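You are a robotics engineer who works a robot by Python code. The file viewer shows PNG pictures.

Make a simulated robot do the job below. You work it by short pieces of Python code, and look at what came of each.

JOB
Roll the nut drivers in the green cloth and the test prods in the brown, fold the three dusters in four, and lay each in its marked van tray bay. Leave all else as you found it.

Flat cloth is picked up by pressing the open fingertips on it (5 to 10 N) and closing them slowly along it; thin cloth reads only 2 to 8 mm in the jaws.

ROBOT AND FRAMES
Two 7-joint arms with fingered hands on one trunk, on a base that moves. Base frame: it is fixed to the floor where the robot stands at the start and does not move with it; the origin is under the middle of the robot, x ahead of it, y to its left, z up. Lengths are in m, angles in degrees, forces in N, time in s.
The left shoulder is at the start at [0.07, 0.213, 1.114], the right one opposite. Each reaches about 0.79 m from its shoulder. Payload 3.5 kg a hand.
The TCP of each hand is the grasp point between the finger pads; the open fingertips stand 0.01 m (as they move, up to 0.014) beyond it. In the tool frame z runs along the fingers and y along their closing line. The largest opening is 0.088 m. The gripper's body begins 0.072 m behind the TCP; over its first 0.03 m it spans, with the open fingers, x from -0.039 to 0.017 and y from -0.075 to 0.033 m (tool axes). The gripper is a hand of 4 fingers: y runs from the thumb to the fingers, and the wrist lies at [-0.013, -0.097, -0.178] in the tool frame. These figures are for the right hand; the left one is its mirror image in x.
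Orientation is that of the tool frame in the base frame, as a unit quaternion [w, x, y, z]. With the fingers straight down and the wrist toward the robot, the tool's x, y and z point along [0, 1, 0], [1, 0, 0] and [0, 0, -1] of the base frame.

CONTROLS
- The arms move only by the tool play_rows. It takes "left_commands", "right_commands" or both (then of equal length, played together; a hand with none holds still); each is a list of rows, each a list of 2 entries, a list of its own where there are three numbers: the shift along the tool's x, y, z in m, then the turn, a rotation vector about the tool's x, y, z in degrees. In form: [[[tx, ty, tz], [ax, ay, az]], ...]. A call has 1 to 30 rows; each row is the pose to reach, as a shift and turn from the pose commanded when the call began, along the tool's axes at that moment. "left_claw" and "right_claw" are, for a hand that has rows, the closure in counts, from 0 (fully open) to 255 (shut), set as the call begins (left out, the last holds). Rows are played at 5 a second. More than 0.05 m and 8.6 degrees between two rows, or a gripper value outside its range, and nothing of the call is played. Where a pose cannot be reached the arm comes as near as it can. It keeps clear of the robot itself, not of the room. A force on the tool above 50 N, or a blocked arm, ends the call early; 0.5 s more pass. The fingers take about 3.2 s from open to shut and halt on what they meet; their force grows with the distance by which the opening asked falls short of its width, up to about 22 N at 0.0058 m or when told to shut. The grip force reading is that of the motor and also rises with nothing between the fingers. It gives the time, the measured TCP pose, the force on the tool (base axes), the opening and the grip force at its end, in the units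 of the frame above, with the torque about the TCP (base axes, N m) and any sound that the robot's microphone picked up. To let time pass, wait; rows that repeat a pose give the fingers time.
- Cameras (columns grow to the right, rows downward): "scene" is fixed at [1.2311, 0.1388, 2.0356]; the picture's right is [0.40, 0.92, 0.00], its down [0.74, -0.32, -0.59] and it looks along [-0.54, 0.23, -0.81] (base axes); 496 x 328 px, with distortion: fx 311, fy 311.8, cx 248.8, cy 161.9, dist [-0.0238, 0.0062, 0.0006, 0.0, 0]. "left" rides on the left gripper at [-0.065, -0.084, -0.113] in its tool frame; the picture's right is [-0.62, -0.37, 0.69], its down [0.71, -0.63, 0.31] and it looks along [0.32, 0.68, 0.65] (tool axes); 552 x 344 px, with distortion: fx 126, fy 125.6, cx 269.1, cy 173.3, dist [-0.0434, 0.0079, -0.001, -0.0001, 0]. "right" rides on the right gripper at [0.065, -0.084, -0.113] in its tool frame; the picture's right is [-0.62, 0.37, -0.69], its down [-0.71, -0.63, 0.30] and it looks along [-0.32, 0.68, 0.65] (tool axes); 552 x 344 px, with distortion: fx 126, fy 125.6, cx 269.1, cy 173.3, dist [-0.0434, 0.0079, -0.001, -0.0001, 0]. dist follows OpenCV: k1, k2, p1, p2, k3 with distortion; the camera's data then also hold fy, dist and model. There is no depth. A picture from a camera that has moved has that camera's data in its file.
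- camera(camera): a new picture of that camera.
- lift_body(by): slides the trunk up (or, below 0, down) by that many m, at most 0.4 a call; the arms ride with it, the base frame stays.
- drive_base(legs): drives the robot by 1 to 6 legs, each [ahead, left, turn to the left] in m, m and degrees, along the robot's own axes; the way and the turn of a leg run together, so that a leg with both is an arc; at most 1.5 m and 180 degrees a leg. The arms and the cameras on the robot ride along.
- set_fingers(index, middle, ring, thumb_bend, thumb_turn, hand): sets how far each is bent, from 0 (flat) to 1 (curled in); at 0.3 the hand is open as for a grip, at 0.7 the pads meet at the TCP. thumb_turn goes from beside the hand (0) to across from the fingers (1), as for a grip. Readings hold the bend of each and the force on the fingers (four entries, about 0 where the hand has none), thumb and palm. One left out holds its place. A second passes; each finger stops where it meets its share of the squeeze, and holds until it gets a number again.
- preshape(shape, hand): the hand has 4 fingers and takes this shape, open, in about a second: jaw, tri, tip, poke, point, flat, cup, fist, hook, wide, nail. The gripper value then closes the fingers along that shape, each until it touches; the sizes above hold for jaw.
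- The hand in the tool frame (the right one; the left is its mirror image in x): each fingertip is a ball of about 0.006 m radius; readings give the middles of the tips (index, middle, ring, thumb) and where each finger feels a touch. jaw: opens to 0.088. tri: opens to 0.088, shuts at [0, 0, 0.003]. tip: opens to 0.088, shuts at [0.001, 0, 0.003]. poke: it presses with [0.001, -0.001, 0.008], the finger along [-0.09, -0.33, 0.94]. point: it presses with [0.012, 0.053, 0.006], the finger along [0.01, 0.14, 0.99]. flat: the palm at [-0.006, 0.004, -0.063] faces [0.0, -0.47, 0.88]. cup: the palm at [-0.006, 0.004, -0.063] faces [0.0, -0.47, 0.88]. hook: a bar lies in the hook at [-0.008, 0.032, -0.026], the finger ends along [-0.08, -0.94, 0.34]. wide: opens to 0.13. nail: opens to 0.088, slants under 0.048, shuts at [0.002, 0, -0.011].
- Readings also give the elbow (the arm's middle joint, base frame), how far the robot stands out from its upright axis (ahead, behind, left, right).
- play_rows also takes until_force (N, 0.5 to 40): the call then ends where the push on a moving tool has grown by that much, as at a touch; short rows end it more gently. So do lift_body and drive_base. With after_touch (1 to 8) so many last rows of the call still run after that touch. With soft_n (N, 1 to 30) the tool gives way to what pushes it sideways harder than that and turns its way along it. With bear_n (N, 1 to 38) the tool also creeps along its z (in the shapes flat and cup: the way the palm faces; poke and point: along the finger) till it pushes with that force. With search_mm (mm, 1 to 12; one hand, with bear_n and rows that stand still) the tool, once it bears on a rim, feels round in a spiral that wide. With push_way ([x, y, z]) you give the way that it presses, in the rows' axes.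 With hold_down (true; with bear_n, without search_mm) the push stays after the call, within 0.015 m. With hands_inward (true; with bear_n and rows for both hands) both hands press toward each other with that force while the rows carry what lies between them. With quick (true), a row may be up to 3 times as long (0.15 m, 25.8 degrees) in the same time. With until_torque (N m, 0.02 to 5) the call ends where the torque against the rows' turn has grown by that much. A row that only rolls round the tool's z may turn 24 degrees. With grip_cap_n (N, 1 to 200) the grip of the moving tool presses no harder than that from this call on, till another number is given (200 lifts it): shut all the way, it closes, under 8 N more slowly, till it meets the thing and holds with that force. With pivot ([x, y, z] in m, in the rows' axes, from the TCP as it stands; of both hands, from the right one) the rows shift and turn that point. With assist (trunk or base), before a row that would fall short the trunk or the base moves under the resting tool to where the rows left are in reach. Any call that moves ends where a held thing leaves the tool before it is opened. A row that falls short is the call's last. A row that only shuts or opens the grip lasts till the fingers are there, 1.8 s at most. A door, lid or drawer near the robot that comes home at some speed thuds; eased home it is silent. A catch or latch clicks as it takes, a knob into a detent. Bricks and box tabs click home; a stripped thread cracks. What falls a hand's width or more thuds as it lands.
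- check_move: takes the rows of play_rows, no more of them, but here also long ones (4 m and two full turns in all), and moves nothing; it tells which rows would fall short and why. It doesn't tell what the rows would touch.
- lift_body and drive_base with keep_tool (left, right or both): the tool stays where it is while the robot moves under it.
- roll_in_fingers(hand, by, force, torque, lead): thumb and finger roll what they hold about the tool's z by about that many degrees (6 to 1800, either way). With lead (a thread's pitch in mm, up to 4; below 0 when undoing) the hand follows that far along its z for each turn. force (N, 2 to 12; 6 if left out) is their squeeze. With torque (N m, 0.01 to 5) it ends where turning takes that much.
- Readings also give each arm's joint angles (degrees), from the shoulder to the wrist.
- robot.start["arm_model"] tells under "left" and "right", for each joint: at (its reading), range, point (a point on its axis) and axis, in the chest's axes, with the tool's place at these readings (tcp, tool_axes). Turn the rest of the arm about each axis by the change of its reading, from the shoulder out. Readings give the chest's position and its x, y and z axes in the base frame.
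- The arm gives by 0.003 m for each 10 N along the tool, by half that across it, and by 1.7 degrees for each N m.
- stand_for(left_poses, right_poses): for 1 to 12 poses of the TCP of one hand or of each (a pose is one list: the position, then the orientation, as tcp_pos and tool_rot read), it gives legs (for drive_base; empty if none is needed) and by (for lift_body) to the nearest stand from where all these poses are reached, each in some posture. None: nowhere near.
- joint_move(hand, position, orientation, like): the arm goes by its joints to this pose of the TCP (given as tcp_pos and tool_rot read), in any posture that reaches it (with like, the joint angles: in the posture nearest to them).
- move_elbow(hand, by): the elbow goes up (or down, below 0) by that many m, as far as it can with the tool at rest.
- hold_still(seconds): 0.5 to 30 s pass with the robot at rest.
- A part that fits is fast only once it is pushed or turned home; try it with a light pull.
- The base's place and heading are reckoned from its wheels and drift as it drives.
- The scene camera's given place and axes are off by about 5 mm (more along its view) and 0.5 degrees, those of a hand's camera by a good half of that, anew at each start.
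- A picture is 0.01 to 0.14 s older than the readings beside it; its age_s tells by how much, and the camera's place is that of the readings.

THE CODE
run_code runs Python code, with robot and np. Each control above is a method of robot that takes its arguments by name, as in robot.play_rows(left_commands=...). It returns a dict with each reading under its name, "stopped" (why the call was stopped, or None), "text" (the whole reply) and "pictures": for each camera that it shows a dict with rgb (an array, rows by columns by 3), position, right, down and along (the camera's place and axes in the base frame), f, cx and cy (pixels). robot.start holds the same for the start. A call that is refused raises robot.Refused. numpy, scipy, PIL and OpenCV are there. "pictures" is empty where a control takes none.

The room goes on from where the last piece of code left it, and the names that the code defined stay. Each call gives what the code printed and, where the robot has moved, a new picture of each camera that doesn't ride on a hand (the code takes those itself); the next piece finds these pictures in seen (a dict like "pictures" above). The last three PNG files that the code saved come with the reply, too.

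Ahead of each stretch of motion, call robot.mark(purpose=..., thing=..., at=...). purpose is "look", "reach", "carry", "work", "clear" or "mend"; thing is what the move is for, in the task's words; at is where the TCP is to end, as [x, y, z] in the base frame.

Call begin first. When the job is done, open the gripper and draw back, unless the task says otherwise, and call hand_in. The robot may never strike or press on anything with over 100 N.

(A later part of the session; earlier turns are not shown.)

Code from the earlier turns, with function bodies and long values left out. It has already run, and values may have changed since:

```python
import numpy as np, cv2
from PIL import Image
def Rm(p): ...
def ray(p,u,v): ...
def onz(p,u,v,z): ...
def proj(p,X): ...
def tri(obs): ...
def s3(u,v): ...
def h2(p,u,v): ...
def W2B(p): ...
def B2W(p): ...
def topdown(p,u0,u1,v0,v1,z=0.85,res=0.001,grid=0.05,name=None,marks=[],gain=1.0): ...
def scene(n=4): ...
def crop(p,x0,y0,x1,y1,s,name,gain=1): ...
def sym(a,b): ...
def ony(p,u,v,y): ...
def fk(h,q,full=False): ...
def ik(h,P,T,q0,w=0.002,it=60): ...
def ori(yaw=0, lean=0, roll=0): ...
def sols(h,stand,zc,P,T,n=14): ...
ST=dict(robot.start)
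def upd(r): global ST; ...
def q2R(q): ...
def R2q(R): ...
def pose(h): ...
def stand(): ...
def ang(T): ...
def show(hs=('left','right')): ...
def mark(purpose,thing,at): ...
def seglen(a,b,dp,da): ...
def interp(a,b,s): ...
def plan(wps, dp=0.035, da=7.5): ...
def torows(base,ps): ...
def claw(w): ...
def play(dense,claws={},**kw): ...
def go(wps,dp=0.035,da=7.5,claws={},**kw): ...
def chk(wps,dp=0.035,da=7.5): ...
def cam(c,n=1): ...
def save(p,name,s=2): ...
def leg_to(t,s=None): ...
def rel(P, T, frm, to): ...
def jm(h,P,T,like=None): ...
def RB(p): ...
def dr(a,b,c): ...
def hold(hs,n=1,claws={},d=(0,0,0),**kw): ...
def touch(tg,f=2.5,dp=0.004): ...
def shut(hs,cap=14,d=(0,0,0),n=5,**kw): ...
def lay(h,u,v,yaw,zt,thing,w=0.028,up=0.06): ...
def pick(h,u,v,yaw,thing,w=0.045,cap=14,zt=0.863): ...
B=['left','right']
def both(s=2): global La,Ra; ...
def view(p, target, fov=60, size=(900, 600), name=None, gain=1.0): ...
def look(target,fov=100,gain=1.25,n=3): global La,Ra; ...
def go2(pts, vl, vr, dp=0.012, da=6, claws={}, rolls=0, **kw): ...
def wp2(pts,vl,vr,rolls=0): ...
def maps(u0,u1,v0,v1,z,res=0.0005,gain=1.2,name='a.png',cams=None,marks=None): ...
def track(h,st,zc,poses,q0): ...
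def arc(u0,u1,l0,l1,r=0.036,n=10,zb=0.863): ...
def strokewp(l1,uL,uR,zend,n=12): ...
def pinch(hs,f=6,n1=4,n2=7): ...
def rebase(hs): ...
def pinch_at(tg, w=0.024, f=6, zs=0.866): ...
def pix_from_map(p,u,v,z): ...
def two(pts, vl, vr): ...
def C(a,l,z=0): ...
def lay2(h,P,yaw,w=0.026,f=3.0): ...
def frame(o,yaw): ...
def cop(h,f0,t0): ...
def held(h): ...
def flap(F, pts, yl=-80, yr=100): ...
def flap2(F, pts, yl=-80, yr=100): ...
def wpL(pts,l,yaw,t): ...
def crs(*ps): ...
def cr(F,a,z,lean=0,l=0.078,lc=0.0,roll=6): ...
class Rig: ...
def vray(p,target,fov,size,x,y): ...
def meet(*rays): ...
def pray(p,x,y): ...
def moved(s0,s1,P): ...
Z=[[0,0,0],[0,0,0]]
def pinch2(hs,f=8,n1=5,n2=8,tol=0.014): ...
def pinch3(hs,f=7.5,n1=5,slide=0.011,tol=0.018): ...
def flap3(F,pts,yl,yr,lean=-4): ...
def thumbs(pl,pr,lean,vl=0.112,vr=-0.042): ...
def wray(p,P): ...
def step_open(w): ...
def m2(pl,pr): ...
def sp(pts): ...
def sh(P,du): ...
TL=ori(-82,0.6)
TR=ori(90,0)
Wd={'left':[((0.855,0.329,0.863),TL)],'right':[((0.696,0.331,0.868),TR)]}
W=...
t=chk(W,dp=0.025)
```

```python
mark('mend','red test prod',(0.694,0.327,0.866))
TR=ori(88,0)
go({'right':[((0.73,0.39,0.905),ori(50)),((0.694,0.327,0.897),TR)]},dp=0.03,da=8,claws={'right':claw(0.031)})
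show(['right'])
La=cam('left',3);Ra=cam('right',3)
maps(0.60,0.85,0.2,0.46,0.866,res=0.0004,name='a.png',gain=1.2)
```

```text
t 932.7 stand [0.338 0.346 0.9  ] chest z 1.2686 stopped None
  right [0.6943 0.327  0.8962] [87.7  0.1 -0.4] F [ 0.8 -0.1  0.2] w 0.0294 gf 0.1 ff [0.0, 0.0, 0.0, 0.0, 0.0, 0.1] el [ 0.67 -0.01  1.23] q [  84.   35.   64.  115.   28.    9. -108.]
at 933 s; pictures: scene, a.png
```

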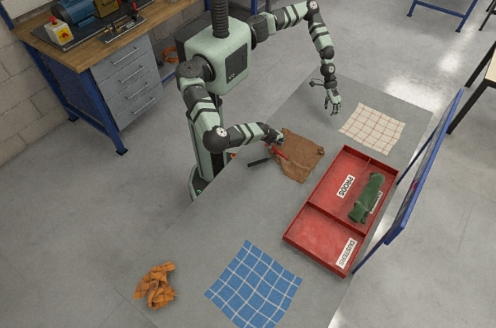

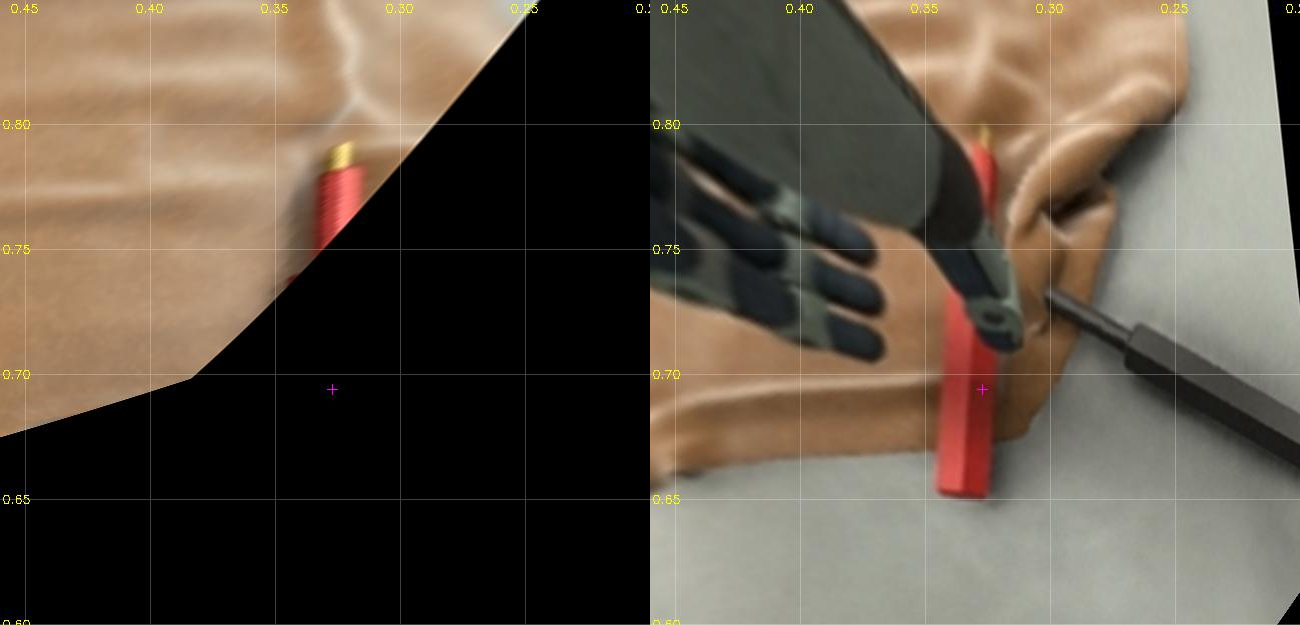

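```python
TR=ori(90,0)
go({'right':[((0.70,0.3315,0.877),TR)]},dp=0.012)
touch({'right':((0.70,0.3315,0.8655),TR)},f=2.5); show(['right'])
shut(['right'],cap=14,d=(0,0,0.0005),n=6); show(['right']); print(ST['right_fingertips'])
go({'right':[((0.70,0.3325,0.888),TR)]},dp=0.008)
r=hold(['right'],2); show(['right']); print(r.get('right_mean force'))
Ra=cam('right',3);La=cam('left',2)
Image.fromarray(np.concatenate([view(La,(0.73,0.33,0.87),45,(750,600),None,1.3),view(Ra,(0.72,0.33,0.87),70,(750,600),None,1.3)],1)).save('b.png')
topdown(Ra,0.60,0.85,0.2,0.46,z=0.886,res=0.0004,name='a.png',gain=1.2,marks=[pose('right')[0]]);
```

```text
t 934.7 stand [0.338 0.346 0.9  ] chest z 1.2684 stopped None
  right [0.6998 0.3317 0.8652] [90.3 -0.2 -0.1] F [ 0.4 -0.1  0.5] w 0.0294 gf 0.1 ff [0.0, 0.0, 0.1, 0.0, 0.1, 0.0] el [0.67 0.   1.21] q [  80.   32.   62.  108.   25.    5. -113.]
t 936.8 stand [0.338 0.346 0.9  ] chest z 1.2687 stopped None
  right [0.6998 0.3317 0.8657] [90.3 -0.2 -0.1] F [0.5 0.  1.2] w 0.0122 gf 13.6 ff [9.0, 3.1, 3.6, 0.1, 14.9, 0.0] el [ 0.67 -0.    1.21] q [  80.   32.   62.  108.   25.    5. -113.]
[[0.006, 0.0127, 0.0044], [-0.0106, 0.0119, 0.0033], [-0.0232, 0.0104, 0.0013], [0.0015, -0.0148, 0.0031]]
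t 938.2 stand [0.338 0.346 0.9  ] chest z 1.2687 stopped None
  right [0.7    0.3318 0.8878] [89.7 -0.1 -0. ] F [0.7 0.2 0. ] w 0.0122 gf 14.0 ff [8.6, 3.3, 2.6, 0.1, 15.0, 0.0] el [ 0.67 -0.    1.23] q [  84.   33.   63.  112.   27.    5. -110.]
[0.61, 0.47, -0.1]
at 938 s; pictures: scene, b.png, a.png
```

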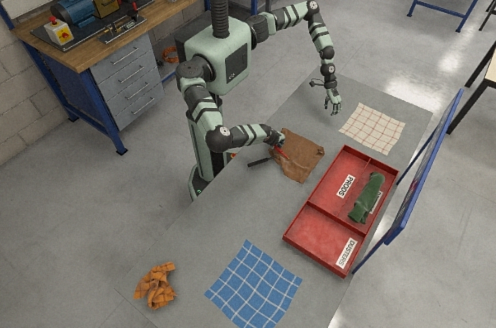

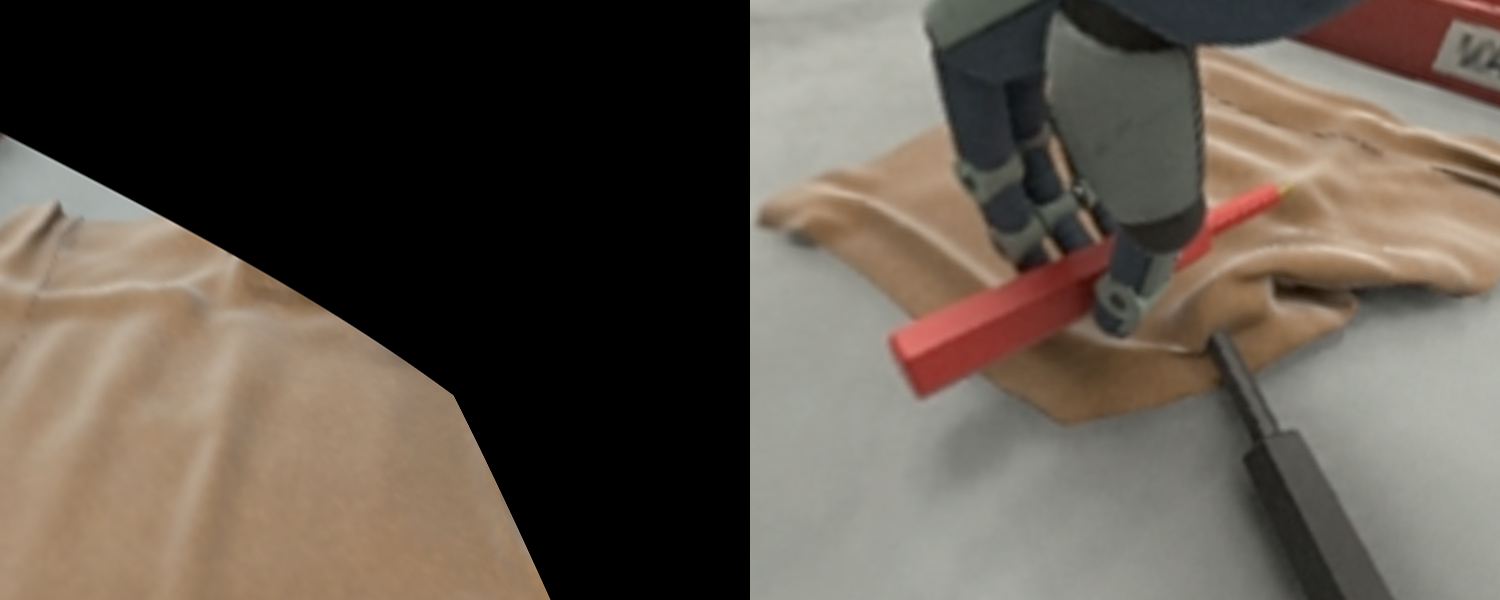

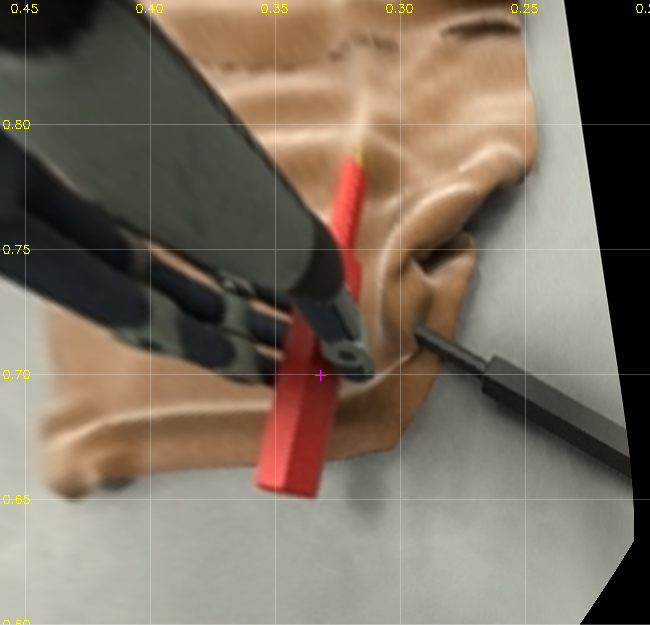

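```python
mark('carry','red test prod',(0.781,0.432,0.866))
go({'right':[((0.73,0.37,0.90),ori(55)),((0.781,0.432,0.897),ori(11.7))]},dp=0.025,da=7)
lay2('right',(0.781,0.432,0.865),11.7,w=0.028,f=2.5)
mark('mend','black test prod',(0.688,0.222,0.865))
W={'right':[((0.75,0.33,0.915),ori(-5)),((0.688,0.222,0.897),ori(-22))],'left':[((0.79,0.56,0.925),ori(-10,0,-3)),((0.783,0.434,0.897),ori(-2))]}
t=chk(W,dp=0.025); print(t[:200])
go(W,dp=0.028,claws={'right':claw(0.036)})
show(B)
La=cam('left',3);Ra=cam('right',3)
maps(0.60,0.87,0.13,0.52,0.864,res=0.00052,name='a.png',gain=1.2)
```

```text
t 944.0 stand [0.338 0.346 0.9  ] chest z 1.2679 stopped stopped in row 5 (right hand): the force on the tool changed by as much as was asked; the commanded pose now lies on the row's line, as far along as the tool got
  right [0.7812 0.4329 0.8628] [11.7 -0.3  0.1] F [ 0.1 -0.3  0.1] w 0.0099 gf 14.2 ff [4.5, 0.1, 0.8, 0.1, 4.2, 0.0] el [0.69 0.16 1.17] q [ 71.  -0.  77.  86.  62.  54. -23.]
every row is in reach
left fingertips at the last pose, as now bent (base frame): [[0.467, 0.784, 0.894], [0.461, 0.796, 0.893], [0.454, 0.809, 0.897], [0.422, 0.765, 0.895]]
right fingertips at the l
t 949.2 stand [0.338 0.346 0.9  ] chest z 1.2678 stopped None
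  left [0.7833 0.434  0.8963] [-2.1  0.   0. ] F [0.4 0.2 0.5] w 0.0356 gf 0.0 ff [0.0, 0.1, 0.0, 0.1, 0.0, 0.0] el [0.68 0.65 1.25] q [ 90.  23.  60. 114.  59.  49.  -6.]
  right [0.6875 0.222  0.8964] [-21.9   0.    0.4] F [ 0.2 -0.2  0.4] w 0.0347 gf 0.1 ff [0.0, 0.1, 0.0, 0.0, 0.0, 0.0] el [0.69 0.22 1.3 ] q [102. -13.  36. 131.  76.  37.  80.]
at 949 s; pictures: scene, a.png
```

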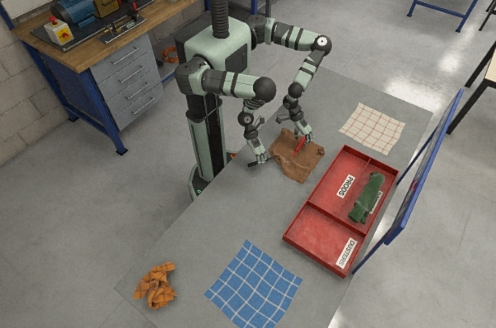

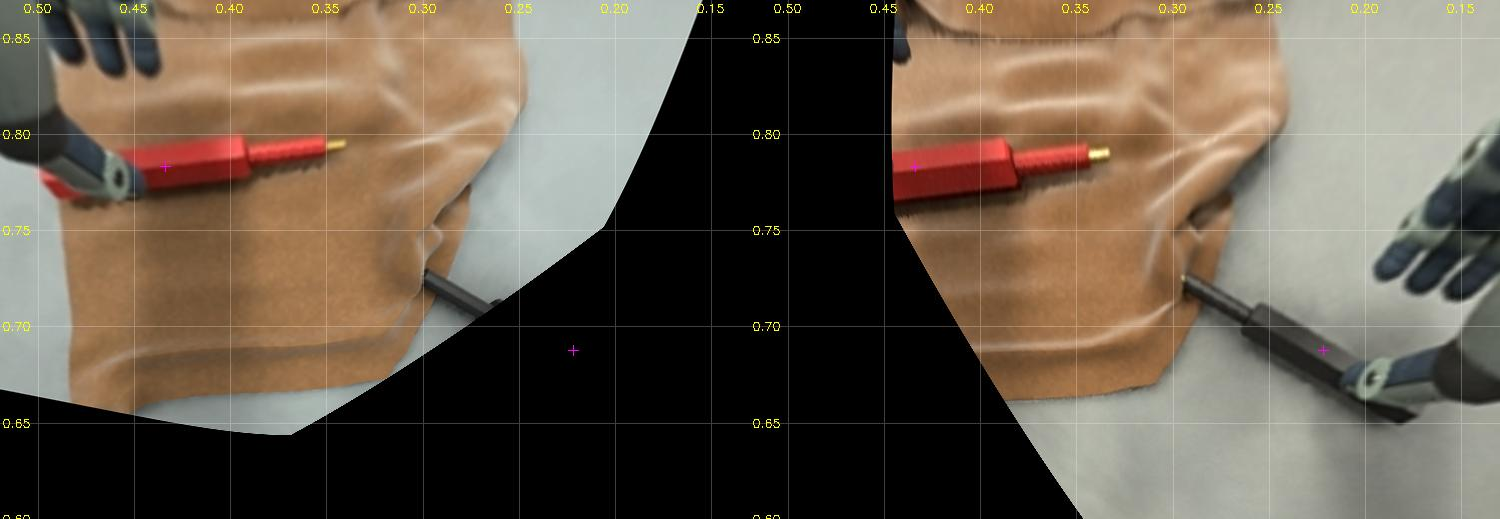

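```python
TL=ori(3.5,0);TR=ori(-19,0)
go({'left':[((0.784,0.437,0.875),TL),((0.784,0.437,0.8648),TL)],'right':[((0.685,0.224,0.875),TR),((0.685,0.224,0.8645),TR)]},dp=[0.012,0.006],until_force=3)
show(B)
shut(B,cap=14,n=6); show(B); print(ST['left_fingertips'],ST['right_fingertips'])
upd(robot.play_rows(left_commands=[Z]*4,bear_n=7,hold_down=True))
mark('mend','black test prod',(0.625,0.175,0.868))
W={'right':[((0.67,0.218,0.868),TR),((0.645,0.205,0.868),ori(-17)),((0.628,0.175,0.868),ori(-15))]}
t=chk(W,dp=0.01); print(t[:200])
go({'right':W['right'][:2]},dp=0.007,until_force=6)
show(B)
La=cam('left',3);Ra=cam('right',3)
maps(0.58,0.87,0.13,0.52,0.862,res=0.00052,name='a.png',gain=1.2)
```

```text
t 950.9 stand [0.338 0.346 0.9  ] chest z 1.2678 stopped None
  left [0.7838 0.437  0.8655] [ 3.5 -0.1  0.1] F [0.  0.  0.3] w 0.0356 gf 0.0 ff [0.1, 0.1, 0.0, 0.0, 0.0, 0.0] el [0.69 0.63 1.23] q [ 85.  20.  59. 109.  60.  52.  -1.]
  right [0.6848 0.223  0.8646] [-19.4  -0.1  -0.5] F [ 0.3 -0.3  0.3] w 0.0347 gf 0.0 ff [0.0, 0.0, 0.1, 0.1, 0.1, 0.1] el [0.69 0.22 1.27] q [ 96. -15.  32. 126.  74.  41.  77.]
t 953.4 stand [0.338 0.346 0.9  ] chest z 1.2677 stopped None
  left [0.784  0.4372 0.866 ] [ 3.5 -0.2  0.1] F [0.4 0.5 2.3] w 0.0165 gf 5.4 ff [1.9, 1.5, 1.1, 0.1, 4.3, 0.0] el [0.69 0.64 1.23] q [ 85.  20.  59. 109.  59.  52.  -1.]
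  right [0.6843 0.2234 0.8653] [-19.4  -0.1  -0.5] F [-0.3 -0.4  2.2] w 0.0145 gf 5.0 ff [3.2, 0.4, 0.3, 0.0, 4.2, 0.1] el [0.69 0.22 1.27] q [ 96. -15.  32. 126.  74.  41.  77.]
[[-0.005, 0.0133, 0.0022], [0.0097, 0.0109, 0.0029], [0.0232, 0.0079, -0.0002], [-0.0007, -0.0158, 0.0012]] [[0.0051, 0.0126, 0.0033], [-0.0099, 0.0108, 0.0018], [-0.0223, 0.0066, 0.0001], [-0.0001, -0.0158, 0.0023]]
right hand would fall short: row 9 (row 9: joint 2, 5 at its end (1 is at the shoulder); short by 0.009 m and 1.0 degrees; another posture of the arm reaches the last pose; with assist the robot looks
t 956.7 stand [0.338 0.346 0.9  ] chest z 1.2679 stopped None
  left [0.7849 0.4365 0.8655] [ 3.7 -0.4  0.1] F [1.4 0.2 6.7] w 0.0155 gf 5.5 ff [3.1, 1.9, 2.2, 0.0, 5.8, 0.0] el [0.69 0.63 1.23] q [ 85.  20.  59. 109.  59.  52.  -1.]
  right [0.6456 0.2054 0.8679] [-16.9   0.1   0.2] F [ 0.5 -0.1  1.2] w 0.0145 gf 4.5 ff [2.1, 0.8, 0.1, 0.0, 3.0, 0.1] el [0.68 0.26 1.25] q [ 92. -22.  26. 134.  81.  45.  95.]
at 957 s; pictures: scene, a.png
```

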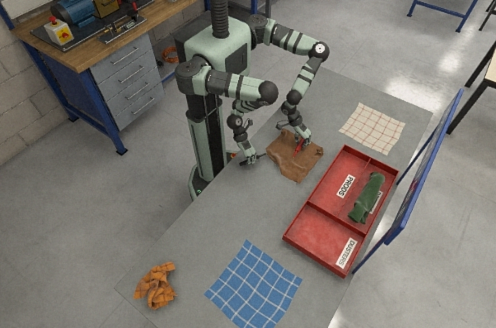

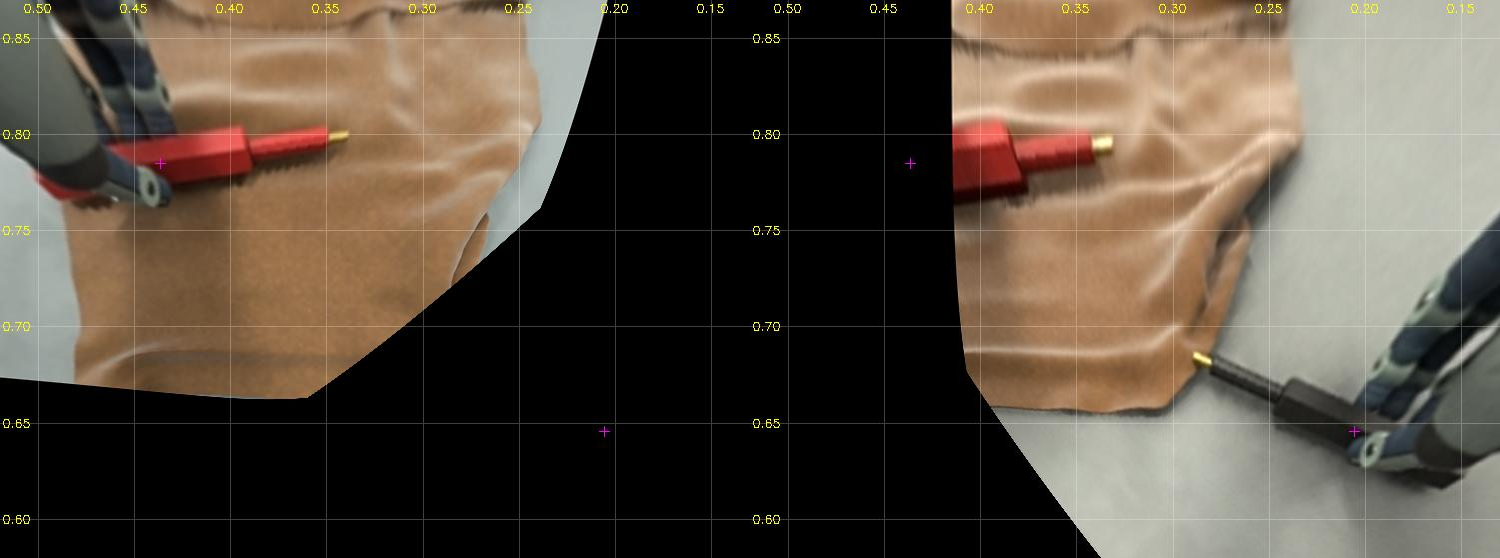

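```python
mark('mend','black test prod',(0.70,0.10,0.866))
W={'right':[((0.652,0.165,0.8675),ori(-8)),((0.70,0.10,0.866),ori(11))]}
t=chk(W,dp=0.015); print(t[:300])
if t.startswith('every'):
    go(W,dp=0.016,da=6,until_force=5); show(['right'])
    hold(['right'],3,{'right':claw(0.028)})
    mark('mend','brown cloth',(0.745,0.268,0.864))
    go({'right':[((0.70,0.10,0.893),ori(11)),((0.745,0.235,0.90),ori(20))]},dp=[0.015,0.028])
    show(B)
    La=cam('left',3);Ra=cam('right',4)
    maps(0.60,0.87,0.13,0.42,0.857,res=0.0004,name='a.png',gain=1.2)
    Image.fromarray(np.concatenate([view(La,(0.73,0.28,0.86),45,(750,600),None,1.3),view(Ra,(0.73,0.28,0.86),60,(750,600),None,1.3)],1)).save('b.png')
```

```text
every row is in reach
right fingertips at the last pose, as now bent (base frame): [[0.552, 0.46, 0.863], [0.56, 0.45, 0.863], [0.568, 0.438, 0.866], [0.537, 0.44, 0.864]]
t 958.9 stand [0.338 0.346 0.9  ] chest z 1.2679 stopped stopped in row 3 (right hand): the force on the tool changed by as much as was asked; the commanded pose now lies on the row's line, as far along as the tool got
  right [0.6515 0.1729 0.8689] [-9.5  0.1  0.1] F [ 0.3 -0.9  3.4] w 0.0076 gf 4.7 ff [2.9, 2.1, 0.1, 0.0, 4.2, 0.1] el [0.69 0.24 1.25] q [ 91. -19.  18. 136.  79.  58.  90.]
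t 965.3 stand [0.338 0.346 0.9  ] chest z 1.2687 stopped None
  left [0.7844 0.4366 0.865 ] [ 3.7 -0.3  0.2] F [0.4 1.  7. ] w 0.0152 gf 5.3 ff [3.1, 2.0, 1.2, 0.0, 6.4, 0.0] el [0.69 0.64 1.23] q [ 85.  20.  59. 109.  59.  52.  -2.]
  right [0.7447 0.2342 0.8995] [19.5 -0.1  0. ] F [ 0.7 -0.4  0.6] w 0.0261 gf 0.1 ff [0.1, 0.0, 0.0, 0.1, 0.0, 0.1] el [0.68 0.21 1.37] q [117. -15.   1. 127. -11.  48.  -9.]
at 965 s; pictures: scene, a.png, b.png
```

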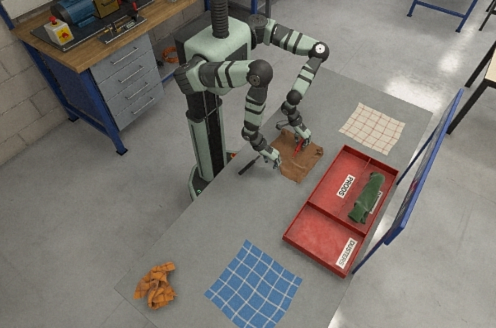

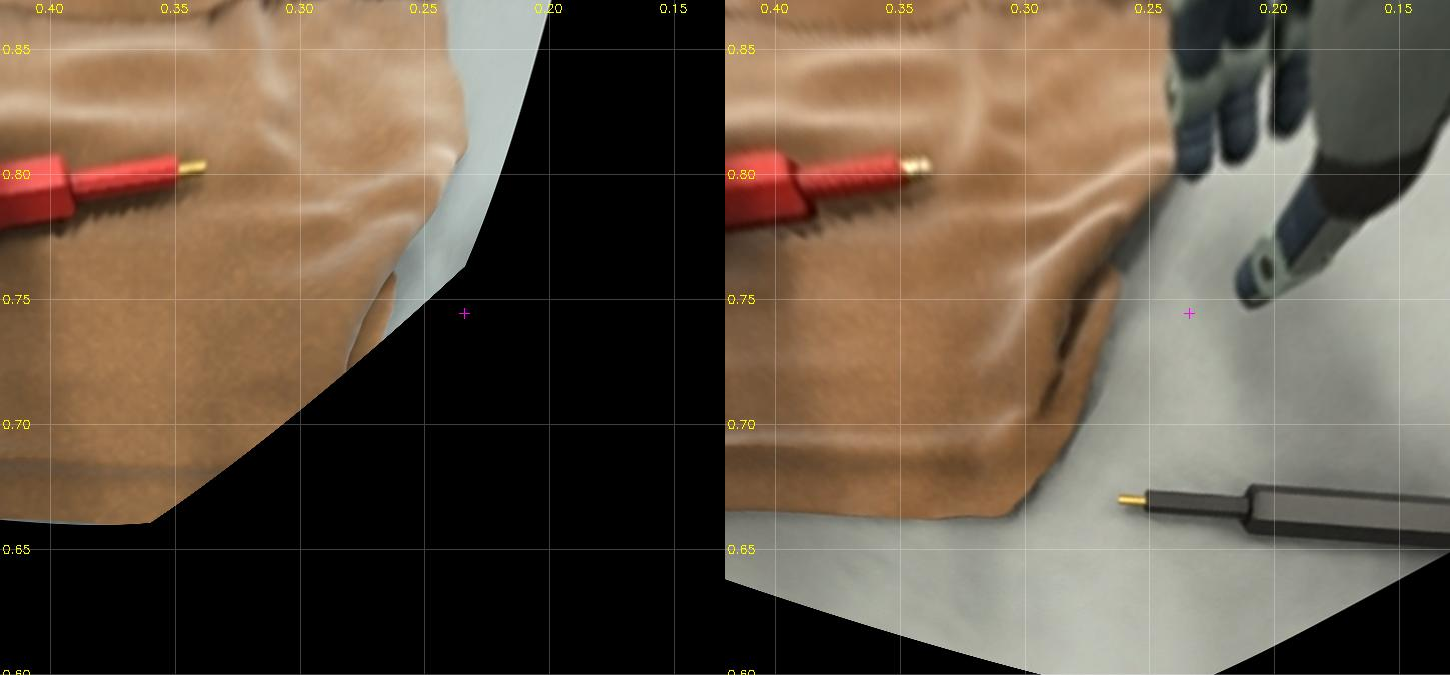

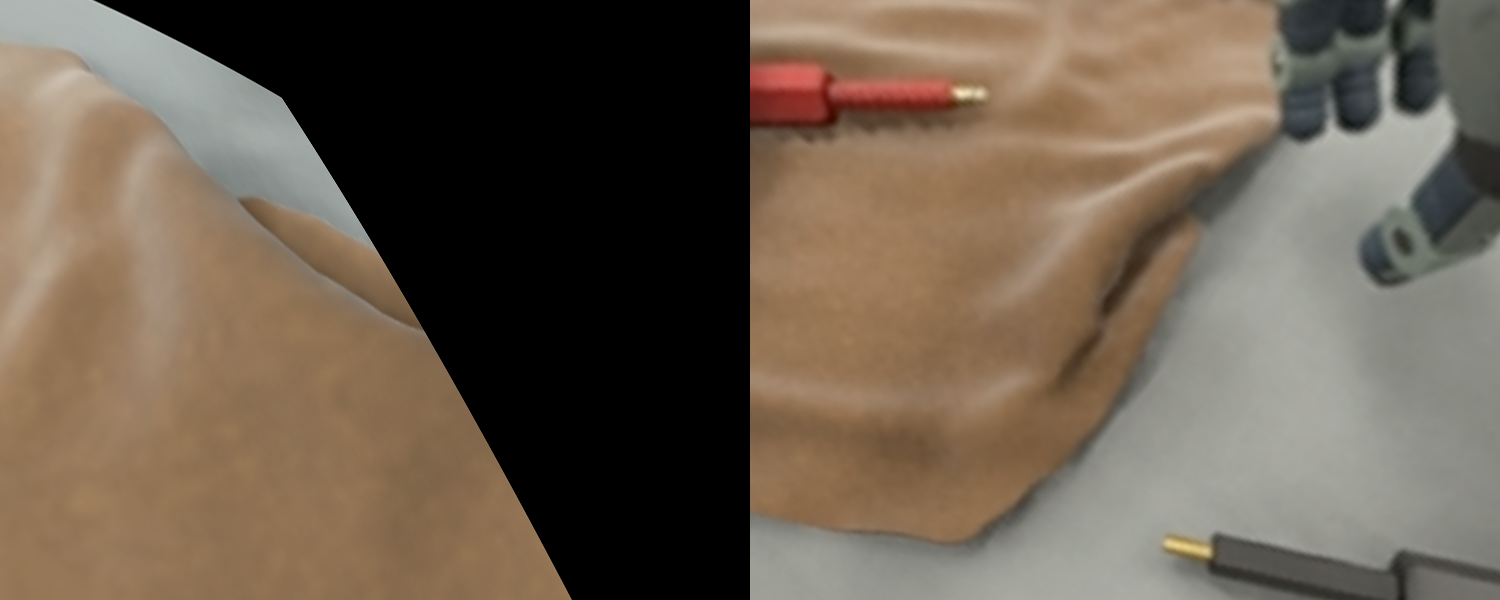

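```python
TR=ori(15,0,-3)
W={'right':[((0.743,0.262,0.885),TR),((0.742,0.267,0.869),TR)]}
W2={'right':[((0.714,0.232,0.869),TR)]}
t=chk({'right':W['right']+W2['right']},dp=0.01); print(t[:200])
go(W,dp=[0.008,0.006],claws={'right':claw(0.004)})
upd(robot.play_rows(right_commands=[Z]*4,bear_n=4)); show(['right'])
P,T=pose('right')
go({'right':[(P+[-0.028,-0.035,0],T)]},dp=0.007,bear_n=4)
show(B)
La=cam('left',3);Ra=cam('right',4)
maps(0.60,0.87,0.13,0.42,0.857,res=0.0004,name='a.png',gain=1.2)
```

```text
every row is in reach
right fingertips at the last pose, as now bent (base frame): [[0.5, 0.587, 0.866], [0.51, 0.577, 0.866], [0.52, 0.568, 0.87], [0.475, 0.554, 0.867]]
t 968.2 stand [0.338 0.346 0.9  ] chest z 1.2678 stopped None
  right [0.7417 0.2668 0.865 ] [15.1  0.1 -3.1] F [ 0.2 -0.   0.9] w 0.0026 gf 0.1 ff [0.0, 0.1, 0.0, 0.0, 0.0, 0.0] el [0.69 0.21 1.33] q [108. -12.  20. 120.  25.  48.  10.]
t 970.2 stand [0.338 0.346 0.9  ] chest z 1.2677 stopped None
  left [0.7846 0.4369 0.8653] [ 3.7 -0.3  0.2] F [0.6 1.4 7.6] w 0.0135 gf 4.9 ff [4.2, 2.5, 1.1, 0.1, 7.1, 0.0] el [0.69 0.64 1.23] q [ 85.  20.  59. 109.  59.  52.  -2.]
  right [0.7139 0.2319 0.8613] [15.1 -0.1 -3. ] F [1.  0.2 2.3] w 0.0036 gf 0.1 ff [0.0, 0.1, 0.0, 0.1, 0.0, 0.0] el [0.69 0.19 1.32] q [106. -10.  14. 126.  19.  56.   7.]
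at 970 s; pictures: scene, a.png
```

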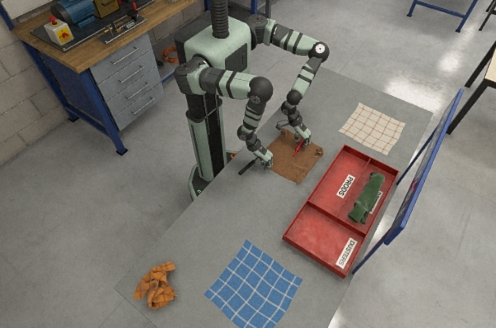

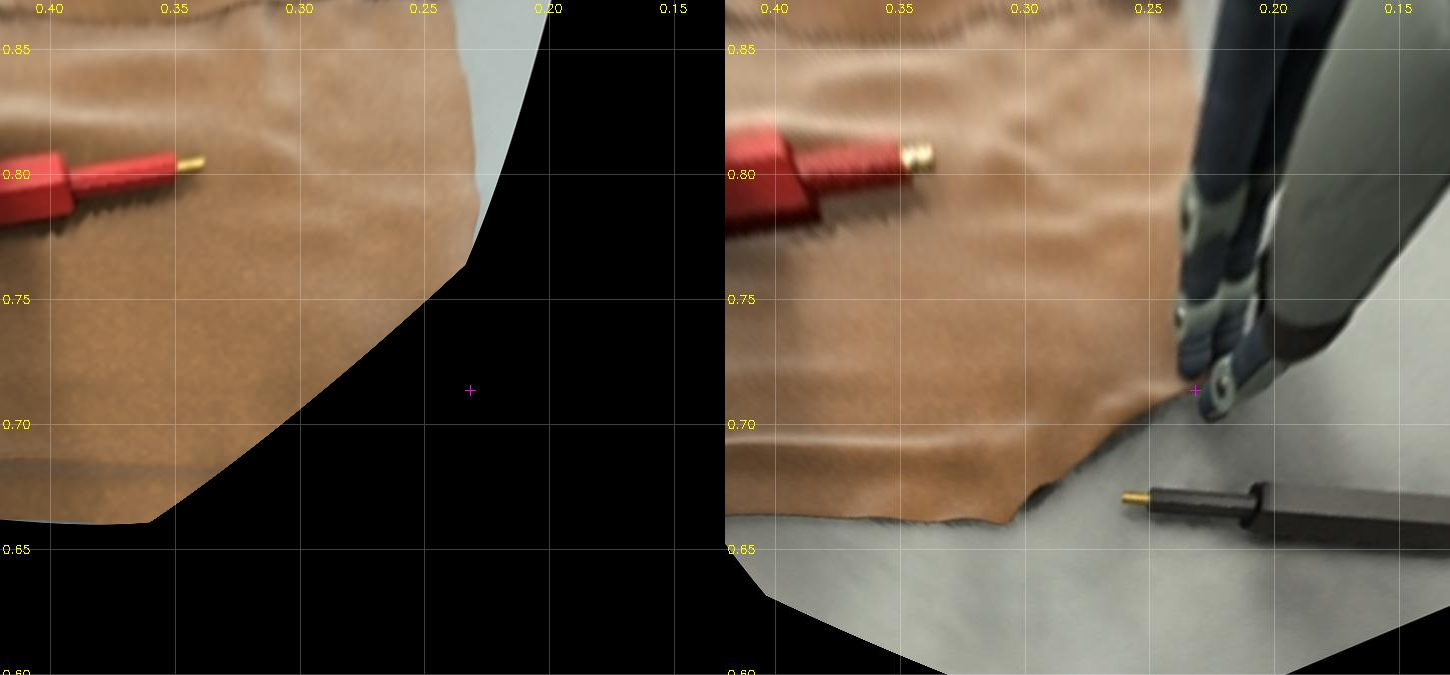

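```python
TR=ori(7,0);TL=ori(3.7,0)
mark('reach','black test prod',(0.662,0.152,0.863))
W={'right':[((0.712,0.228,0.888),ori(13,0,-2)),((0.662,0.153,0.893),TR),((0.662,0.153,0.874),TR)],
   'left':[((0.7845,0.437,0.867),TL),((0.7845,0.437,0.866),TL),((0.7845,0.437,0.8645),TL)]}
t=chk(W,dp=0.015); print(t[:300])
if t.startswith('every'):
    go(W,dp=[0.012,0.022,0.01],claws={'right':claw(0.038),'left':claw(0.032)})
    touch({'right':((0.662,0.153,0.8615),TR),'left':((0.7845,0.437,0.862),TL)},f=2.5); show(B)
    La=cam('left',3);Ra=cam('right',3)
    maps(0.60,0.87,0.08,0.52,0.863,res=0.0006,name='a.png',gain=1.2)
```

```text
every row is in reach
left fingertips at the last pose, as now bent (base frame): [[0.456, 0.783, 0.857], [0.448, 0.794, 0.857], [0.437, 0.804, 0.861], [0.43, 0.771, 0.858]]
right fingertips at the last pose, as now bent (base frame): [[0.489, 0.483, 0.871], [0.498, 0.472, 0.871], [0.507, 0.462, 0.8
t 974.6 stand [0.338 0.346 0.9  ] chest z 1.268 stopped None
  left [0.7842 0.4367 0.8618] [ 3.6  0.2 -0.2] F [ 0.1 -0.2  0.3] w 0.0307 gf 0.0 ff [0.0, 0.1, 0.0, 0.1, 0.0, 0.0] el [0.69 0.64 1.23] q [ 85.  20.  59. 108.  58.  52.  -3.]
  right [0.6615 0.1537 0.8613] [ 7.3  0.1 -0. ] F [ 0.6 -0.5  0.7] w 0.0353 gf 0.0 ff [0.4, 0.0, 0.0, 0.1, 0.0, 0.0] el [0.7  0.08 1.28] q [ 97.  10.  -8. 135. -47.  68. -55.]
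at 975 s; pictures: scene, a.png
```

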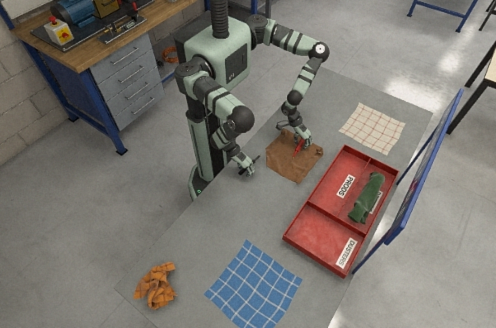

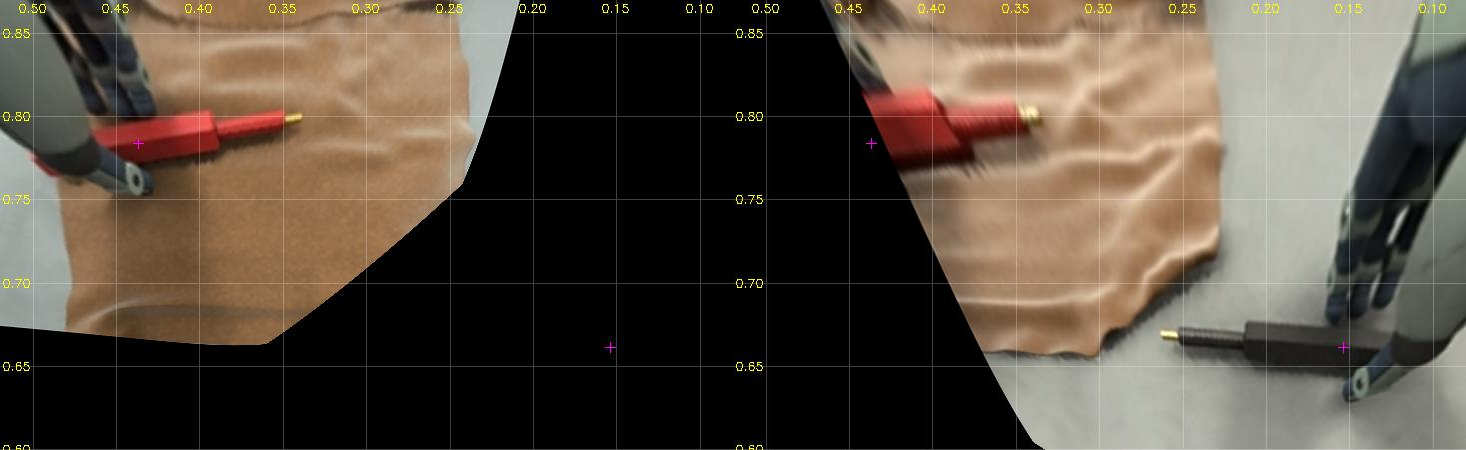

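```python
shut(B,cap=14,d=(0,0,0.0008),n=6); show(B); print(ST['left_fingertips'],ST['right_fingertips'])
mark('carry','test prods',(0.78,0.385,0.864))
go({'left':[((0.7842,0.437,0.88),TL)],'right':[((0.665,0.153,0.885),TR)]},dp=0.007)
show(B)
La=cam('left',3);Ra=cam('right',3)
maps(0.60,0.87,0.08,0.52,0.879,res=0.0006,name='a.png',gain=1.2)
Image.fromarray(np.concatenate([view(La,(0.78,0.40,0.87),70,(750,600),None,1.3),view(Ra,(0.67,0.19,0.88),70,(750,600),None,1.3)],1)).save('b.png')
```

```text
t 977.2 stand [0.338 0.346 0.9  ] chest z 1.268 stopped None
  left [0.7846 0.4368 0.8622] [ 3.6  0.2 -0.2] F [0.  0.  0.2] w 0.0116 gf 13.9 ff [7.4, 3.3, 2.0, 0.1, 12.5, 0.0] el [0.69 0.64 1.23] q [ 85.  20.  59. 108.  58.  52.  -3.]
  right [0.6622 0.1534 0.8617] [ 7.3  0.1 -0. ] F [ 0.6 -0.2  0.3] w 0.0119 gf 13.9 ff [8.1, 2.9, 3.2, 0.0, 13.1, 0.0] el [0.7  0.08 1.28] q [ 98.  10.  -8. 135. -46.  68. -55.]
[[-0.0049, 0.0118, 0.0039], [0.0091, 0.0089, 0.0034], [0.0225, 0.0071, 0.0003], [-0.0023, -0.0148, 0.002]] [[0.0061, 0.0126, 0.0045], [-0.0094, 0.0113, 0.0031], [-0.0234, 0.0101, 0.0012], [0.0012, -0.0139, 0.0027]]
t 978.4 stand [0.338 0.346 0.9  ] chest z 1.268 stopped None
  left [0.7839 0.4375 0.8803] [ 3.5 -0.2  0.1] F [-0.1  0.2 -0.2] w 0.0116 gf 14.3 ff [7.4, 3.4, 2.0, 0.1, 12.4, 0.0] el [0.69 0.64 1.24] q [ 87.  20.  60. 111.  63.  51.   2.]
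  right [0.6641 0.1532 0.8851] [ 6.7  0.2 -0.1] F [ 0.8 -0.2 -0.2] w 0.0125 gf 13.8 ff [7.8, 3.0, 3.3, 0.0, 13.2, 0.0] el [0.7  0.08 1.31] q [104.  10.  -8. 139. -41.  67. -50.]
at 978 s; pictures: scene, a.png, b.png
```

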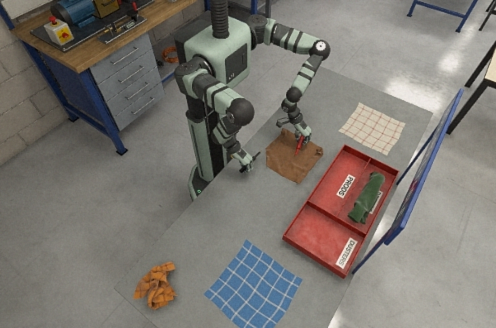

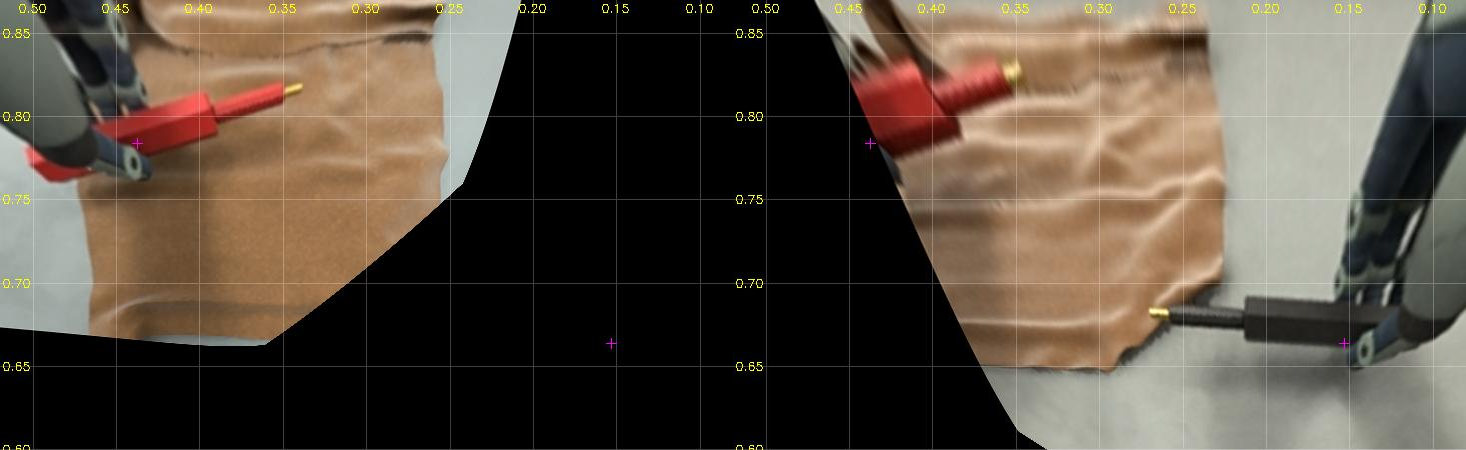

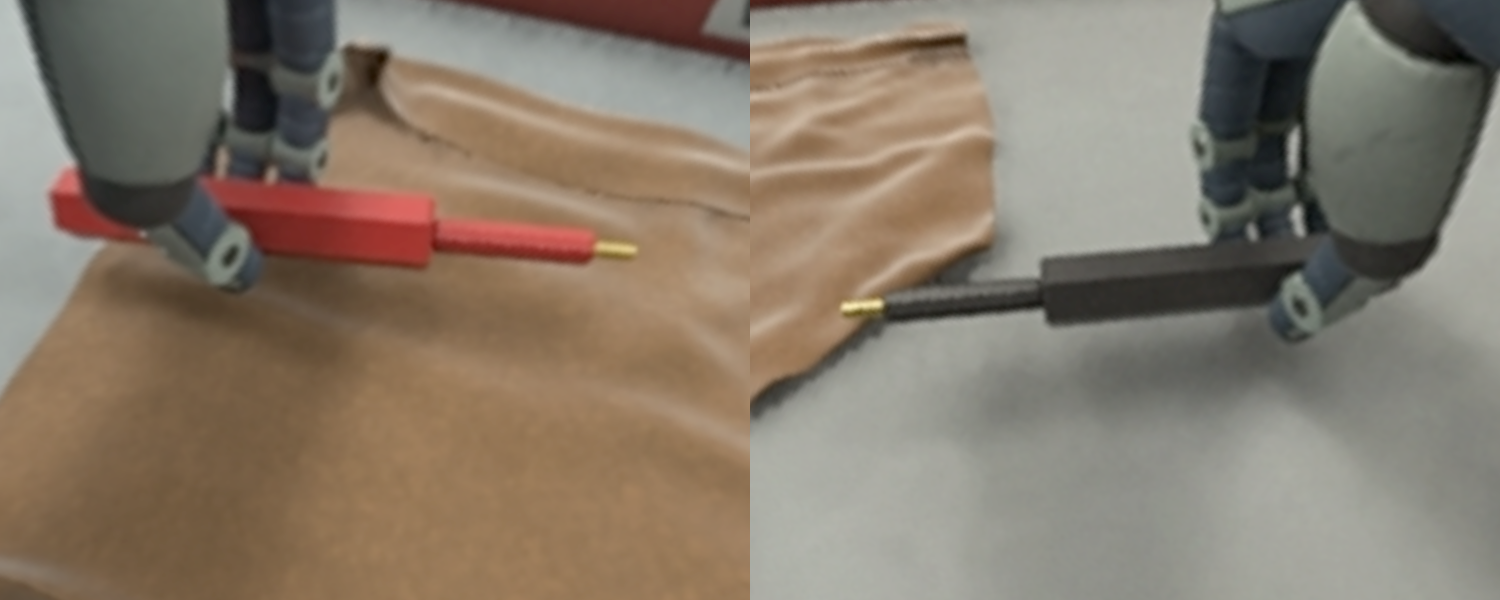

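```python
print(meet(wray(La,(0.817,0.339,0.879)),wray(Ra,(0.826,0.347,0.879))))
print(meet(wray(La,(0.802,0.391,0.879)),wray(Ra,(0.803,0.388,0.879))))
go({'left':[((0.777,0.386,0.881),ori(-8.5))]},dp=0.02,da=6)
La=cam('left',3);Ra=cam('right',3)
maps(0.64,0.87,0.2,0.52,0.886,res=0.00045,name='a.png',gain=1.2)
maps(0.64,0.87,0.2,0.52,0.856,res=0.00045,name='b.png',gain=1.2)
```

```text
(array([0.8122, 0.34  , 0.8849]), [0.0007, 0.0007])
(array([0.805 , 0.3909, 0.877 ]), [0.0012, 0.0012])
at 980 s; pictures: scene, a.png, b.png
```

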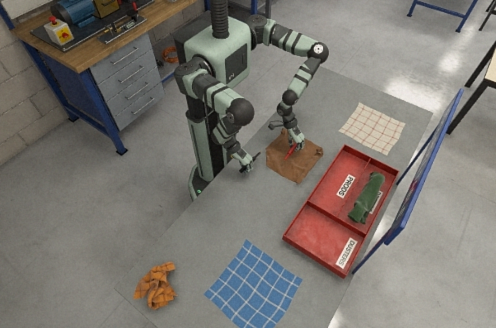

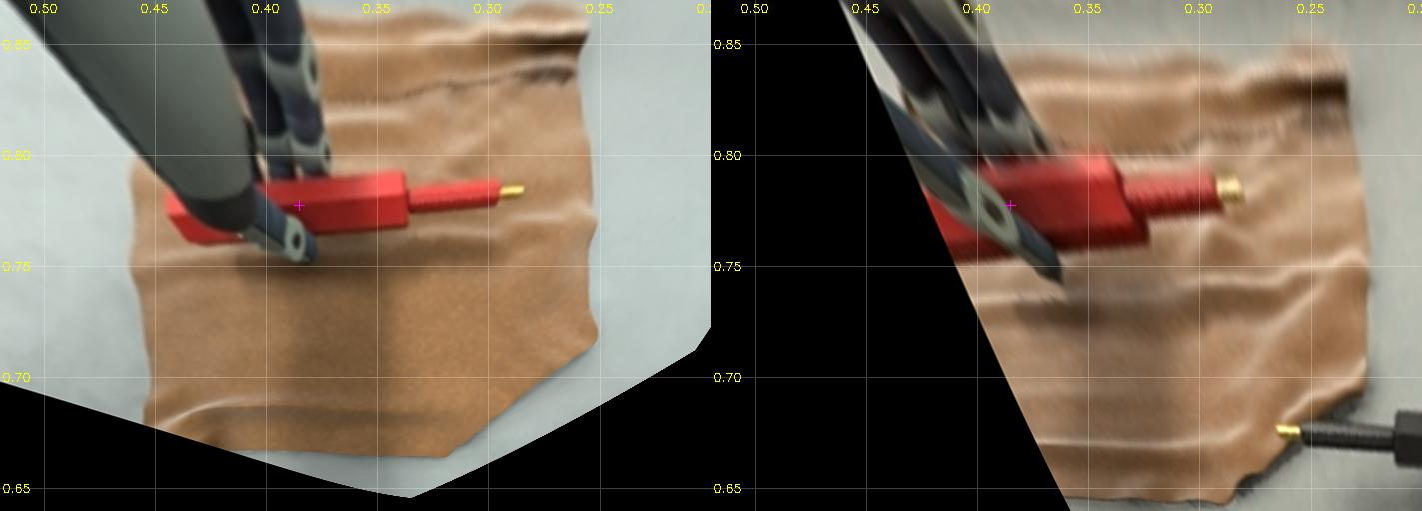

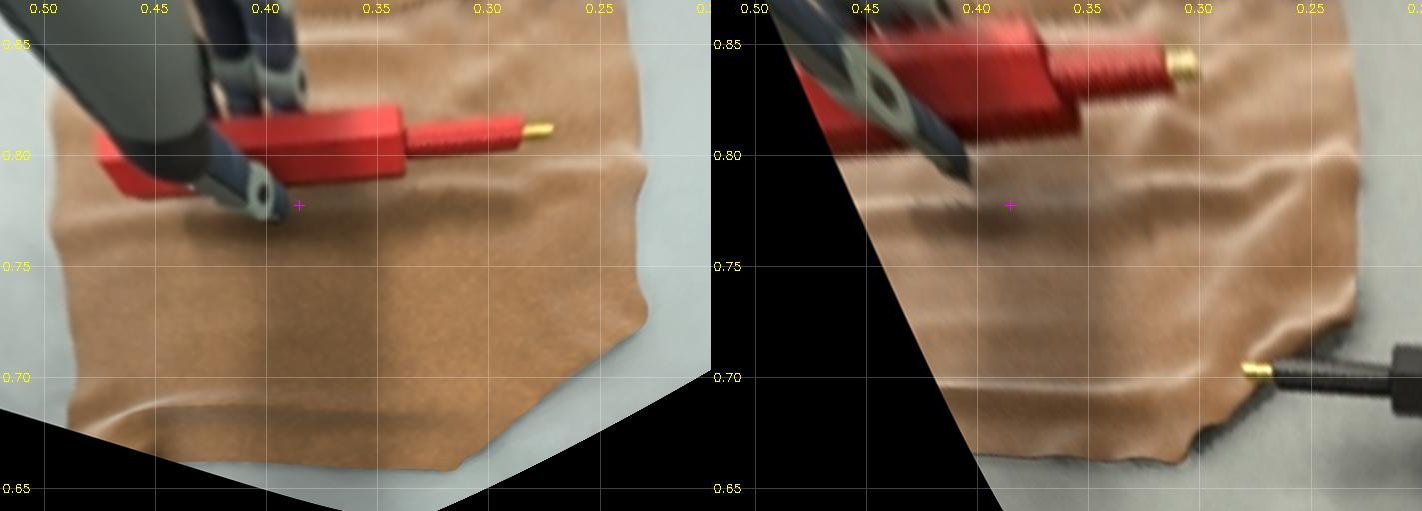

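```python
TL=ori(-11,0)
mark('carry','red test prod',(0.778,0.391,0.862))
go({'left':[((0.778,0.391,0.871),TL)]},dp=0.008)
touch({'left':((0.778,0.391,0.859),TL)},f=2.5); show(['left'])
hold(['left'],3,{'left':claw(0.027)},d=(0,0,0.001))
mark('carry','black test prod',(0.747,0.320,0.863))
TR=ori(10.5,0)
W={'left':[((0.778,0.391,0.895),TL),((0.73,0.48,0.915),ori(-40)),((0.70,0.52,0.915),ori(-70))],
   'right':[((0.675,0.16,0.892),ori(8)),((0.725,0.24,0.895),TR),((0.745,0.319,0.889),TR)]}
t=chk(W,dp=0.025); print(t[:300])
if t.startswith('every'):
    go(W,dp=[0.015,0.025,0.022],da=8)
    show(B)
    La=cam('left',3);Ra=cam('right',3)
    maps(0.66,0.85,0.22,0.52,0.865,res=0.0004,name='a.png',gain=1.2)
    maps(0.66,0.85,0.22,0.52,0.893,res=0.0004,name='b.png',gain=1.2)
```

```text
t 981.9 stand [0.338 0.346 0.9  ] chest z 1.2685 stopped stopped in row 4 (left hand): the force on the tool changed by as much as was asked; the commanded pose now lies on the row's line, as far along as the tool got
  left [0.7783 0.39   0.8613] [-10.9   0.3  -0. ] F [0.1 0.2 0.8] w 0.0112 gf 14.4 ff [7.6, 3.4, 2.0, 0.0, 12.7, 0.0] el [0.69 0.62 1.23] q [ 86.  17.  56. 108.  44.  49. -21.]
every row is in reach
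left fingertips at the last pose, as now bent (base frame): [[0.34, 0.792, 0.911], [0.349, 0.803, 0.911], [0.358, 0.814, 0.914], [0.312, 0.821, 0.911]]
right fingertips at the last pose, as now bent (base frame): [[0.476, 0.672, 0.886], [0.485, 0.66, 0.886], [0.495, 0.65, 0.89]
t 986.6 stand [0.338 0.346 0.9  ] chest z 1.2669 stopped None
  left [0.7005 0.52   0.914 ] [-69.7  -0.4   0.2] F [0.2 0.1 0.1] w 0.0254 gf 0.0 ff [0.0, 0.1, 0.0, 0.0, 0.0, 0.0] el [0.57 0.8  1.3 ] q [ 108.   58.   34.  124.   14.    3. -109.]
  right [0.7445 0.3185 0.8893] [10.4  0.1 -0. ] F [ 0.6 -0.5  0. ] w 0.0125 gf 13.8 ff [7.5, 3.0, 2.7, 0.0, 12.5, 0.1] el [0.69 0.2  1.33] q [108. -10.  35. 118.  42.  42.  20.]
at 987 s; pictures: scene, a.png, b.png
```

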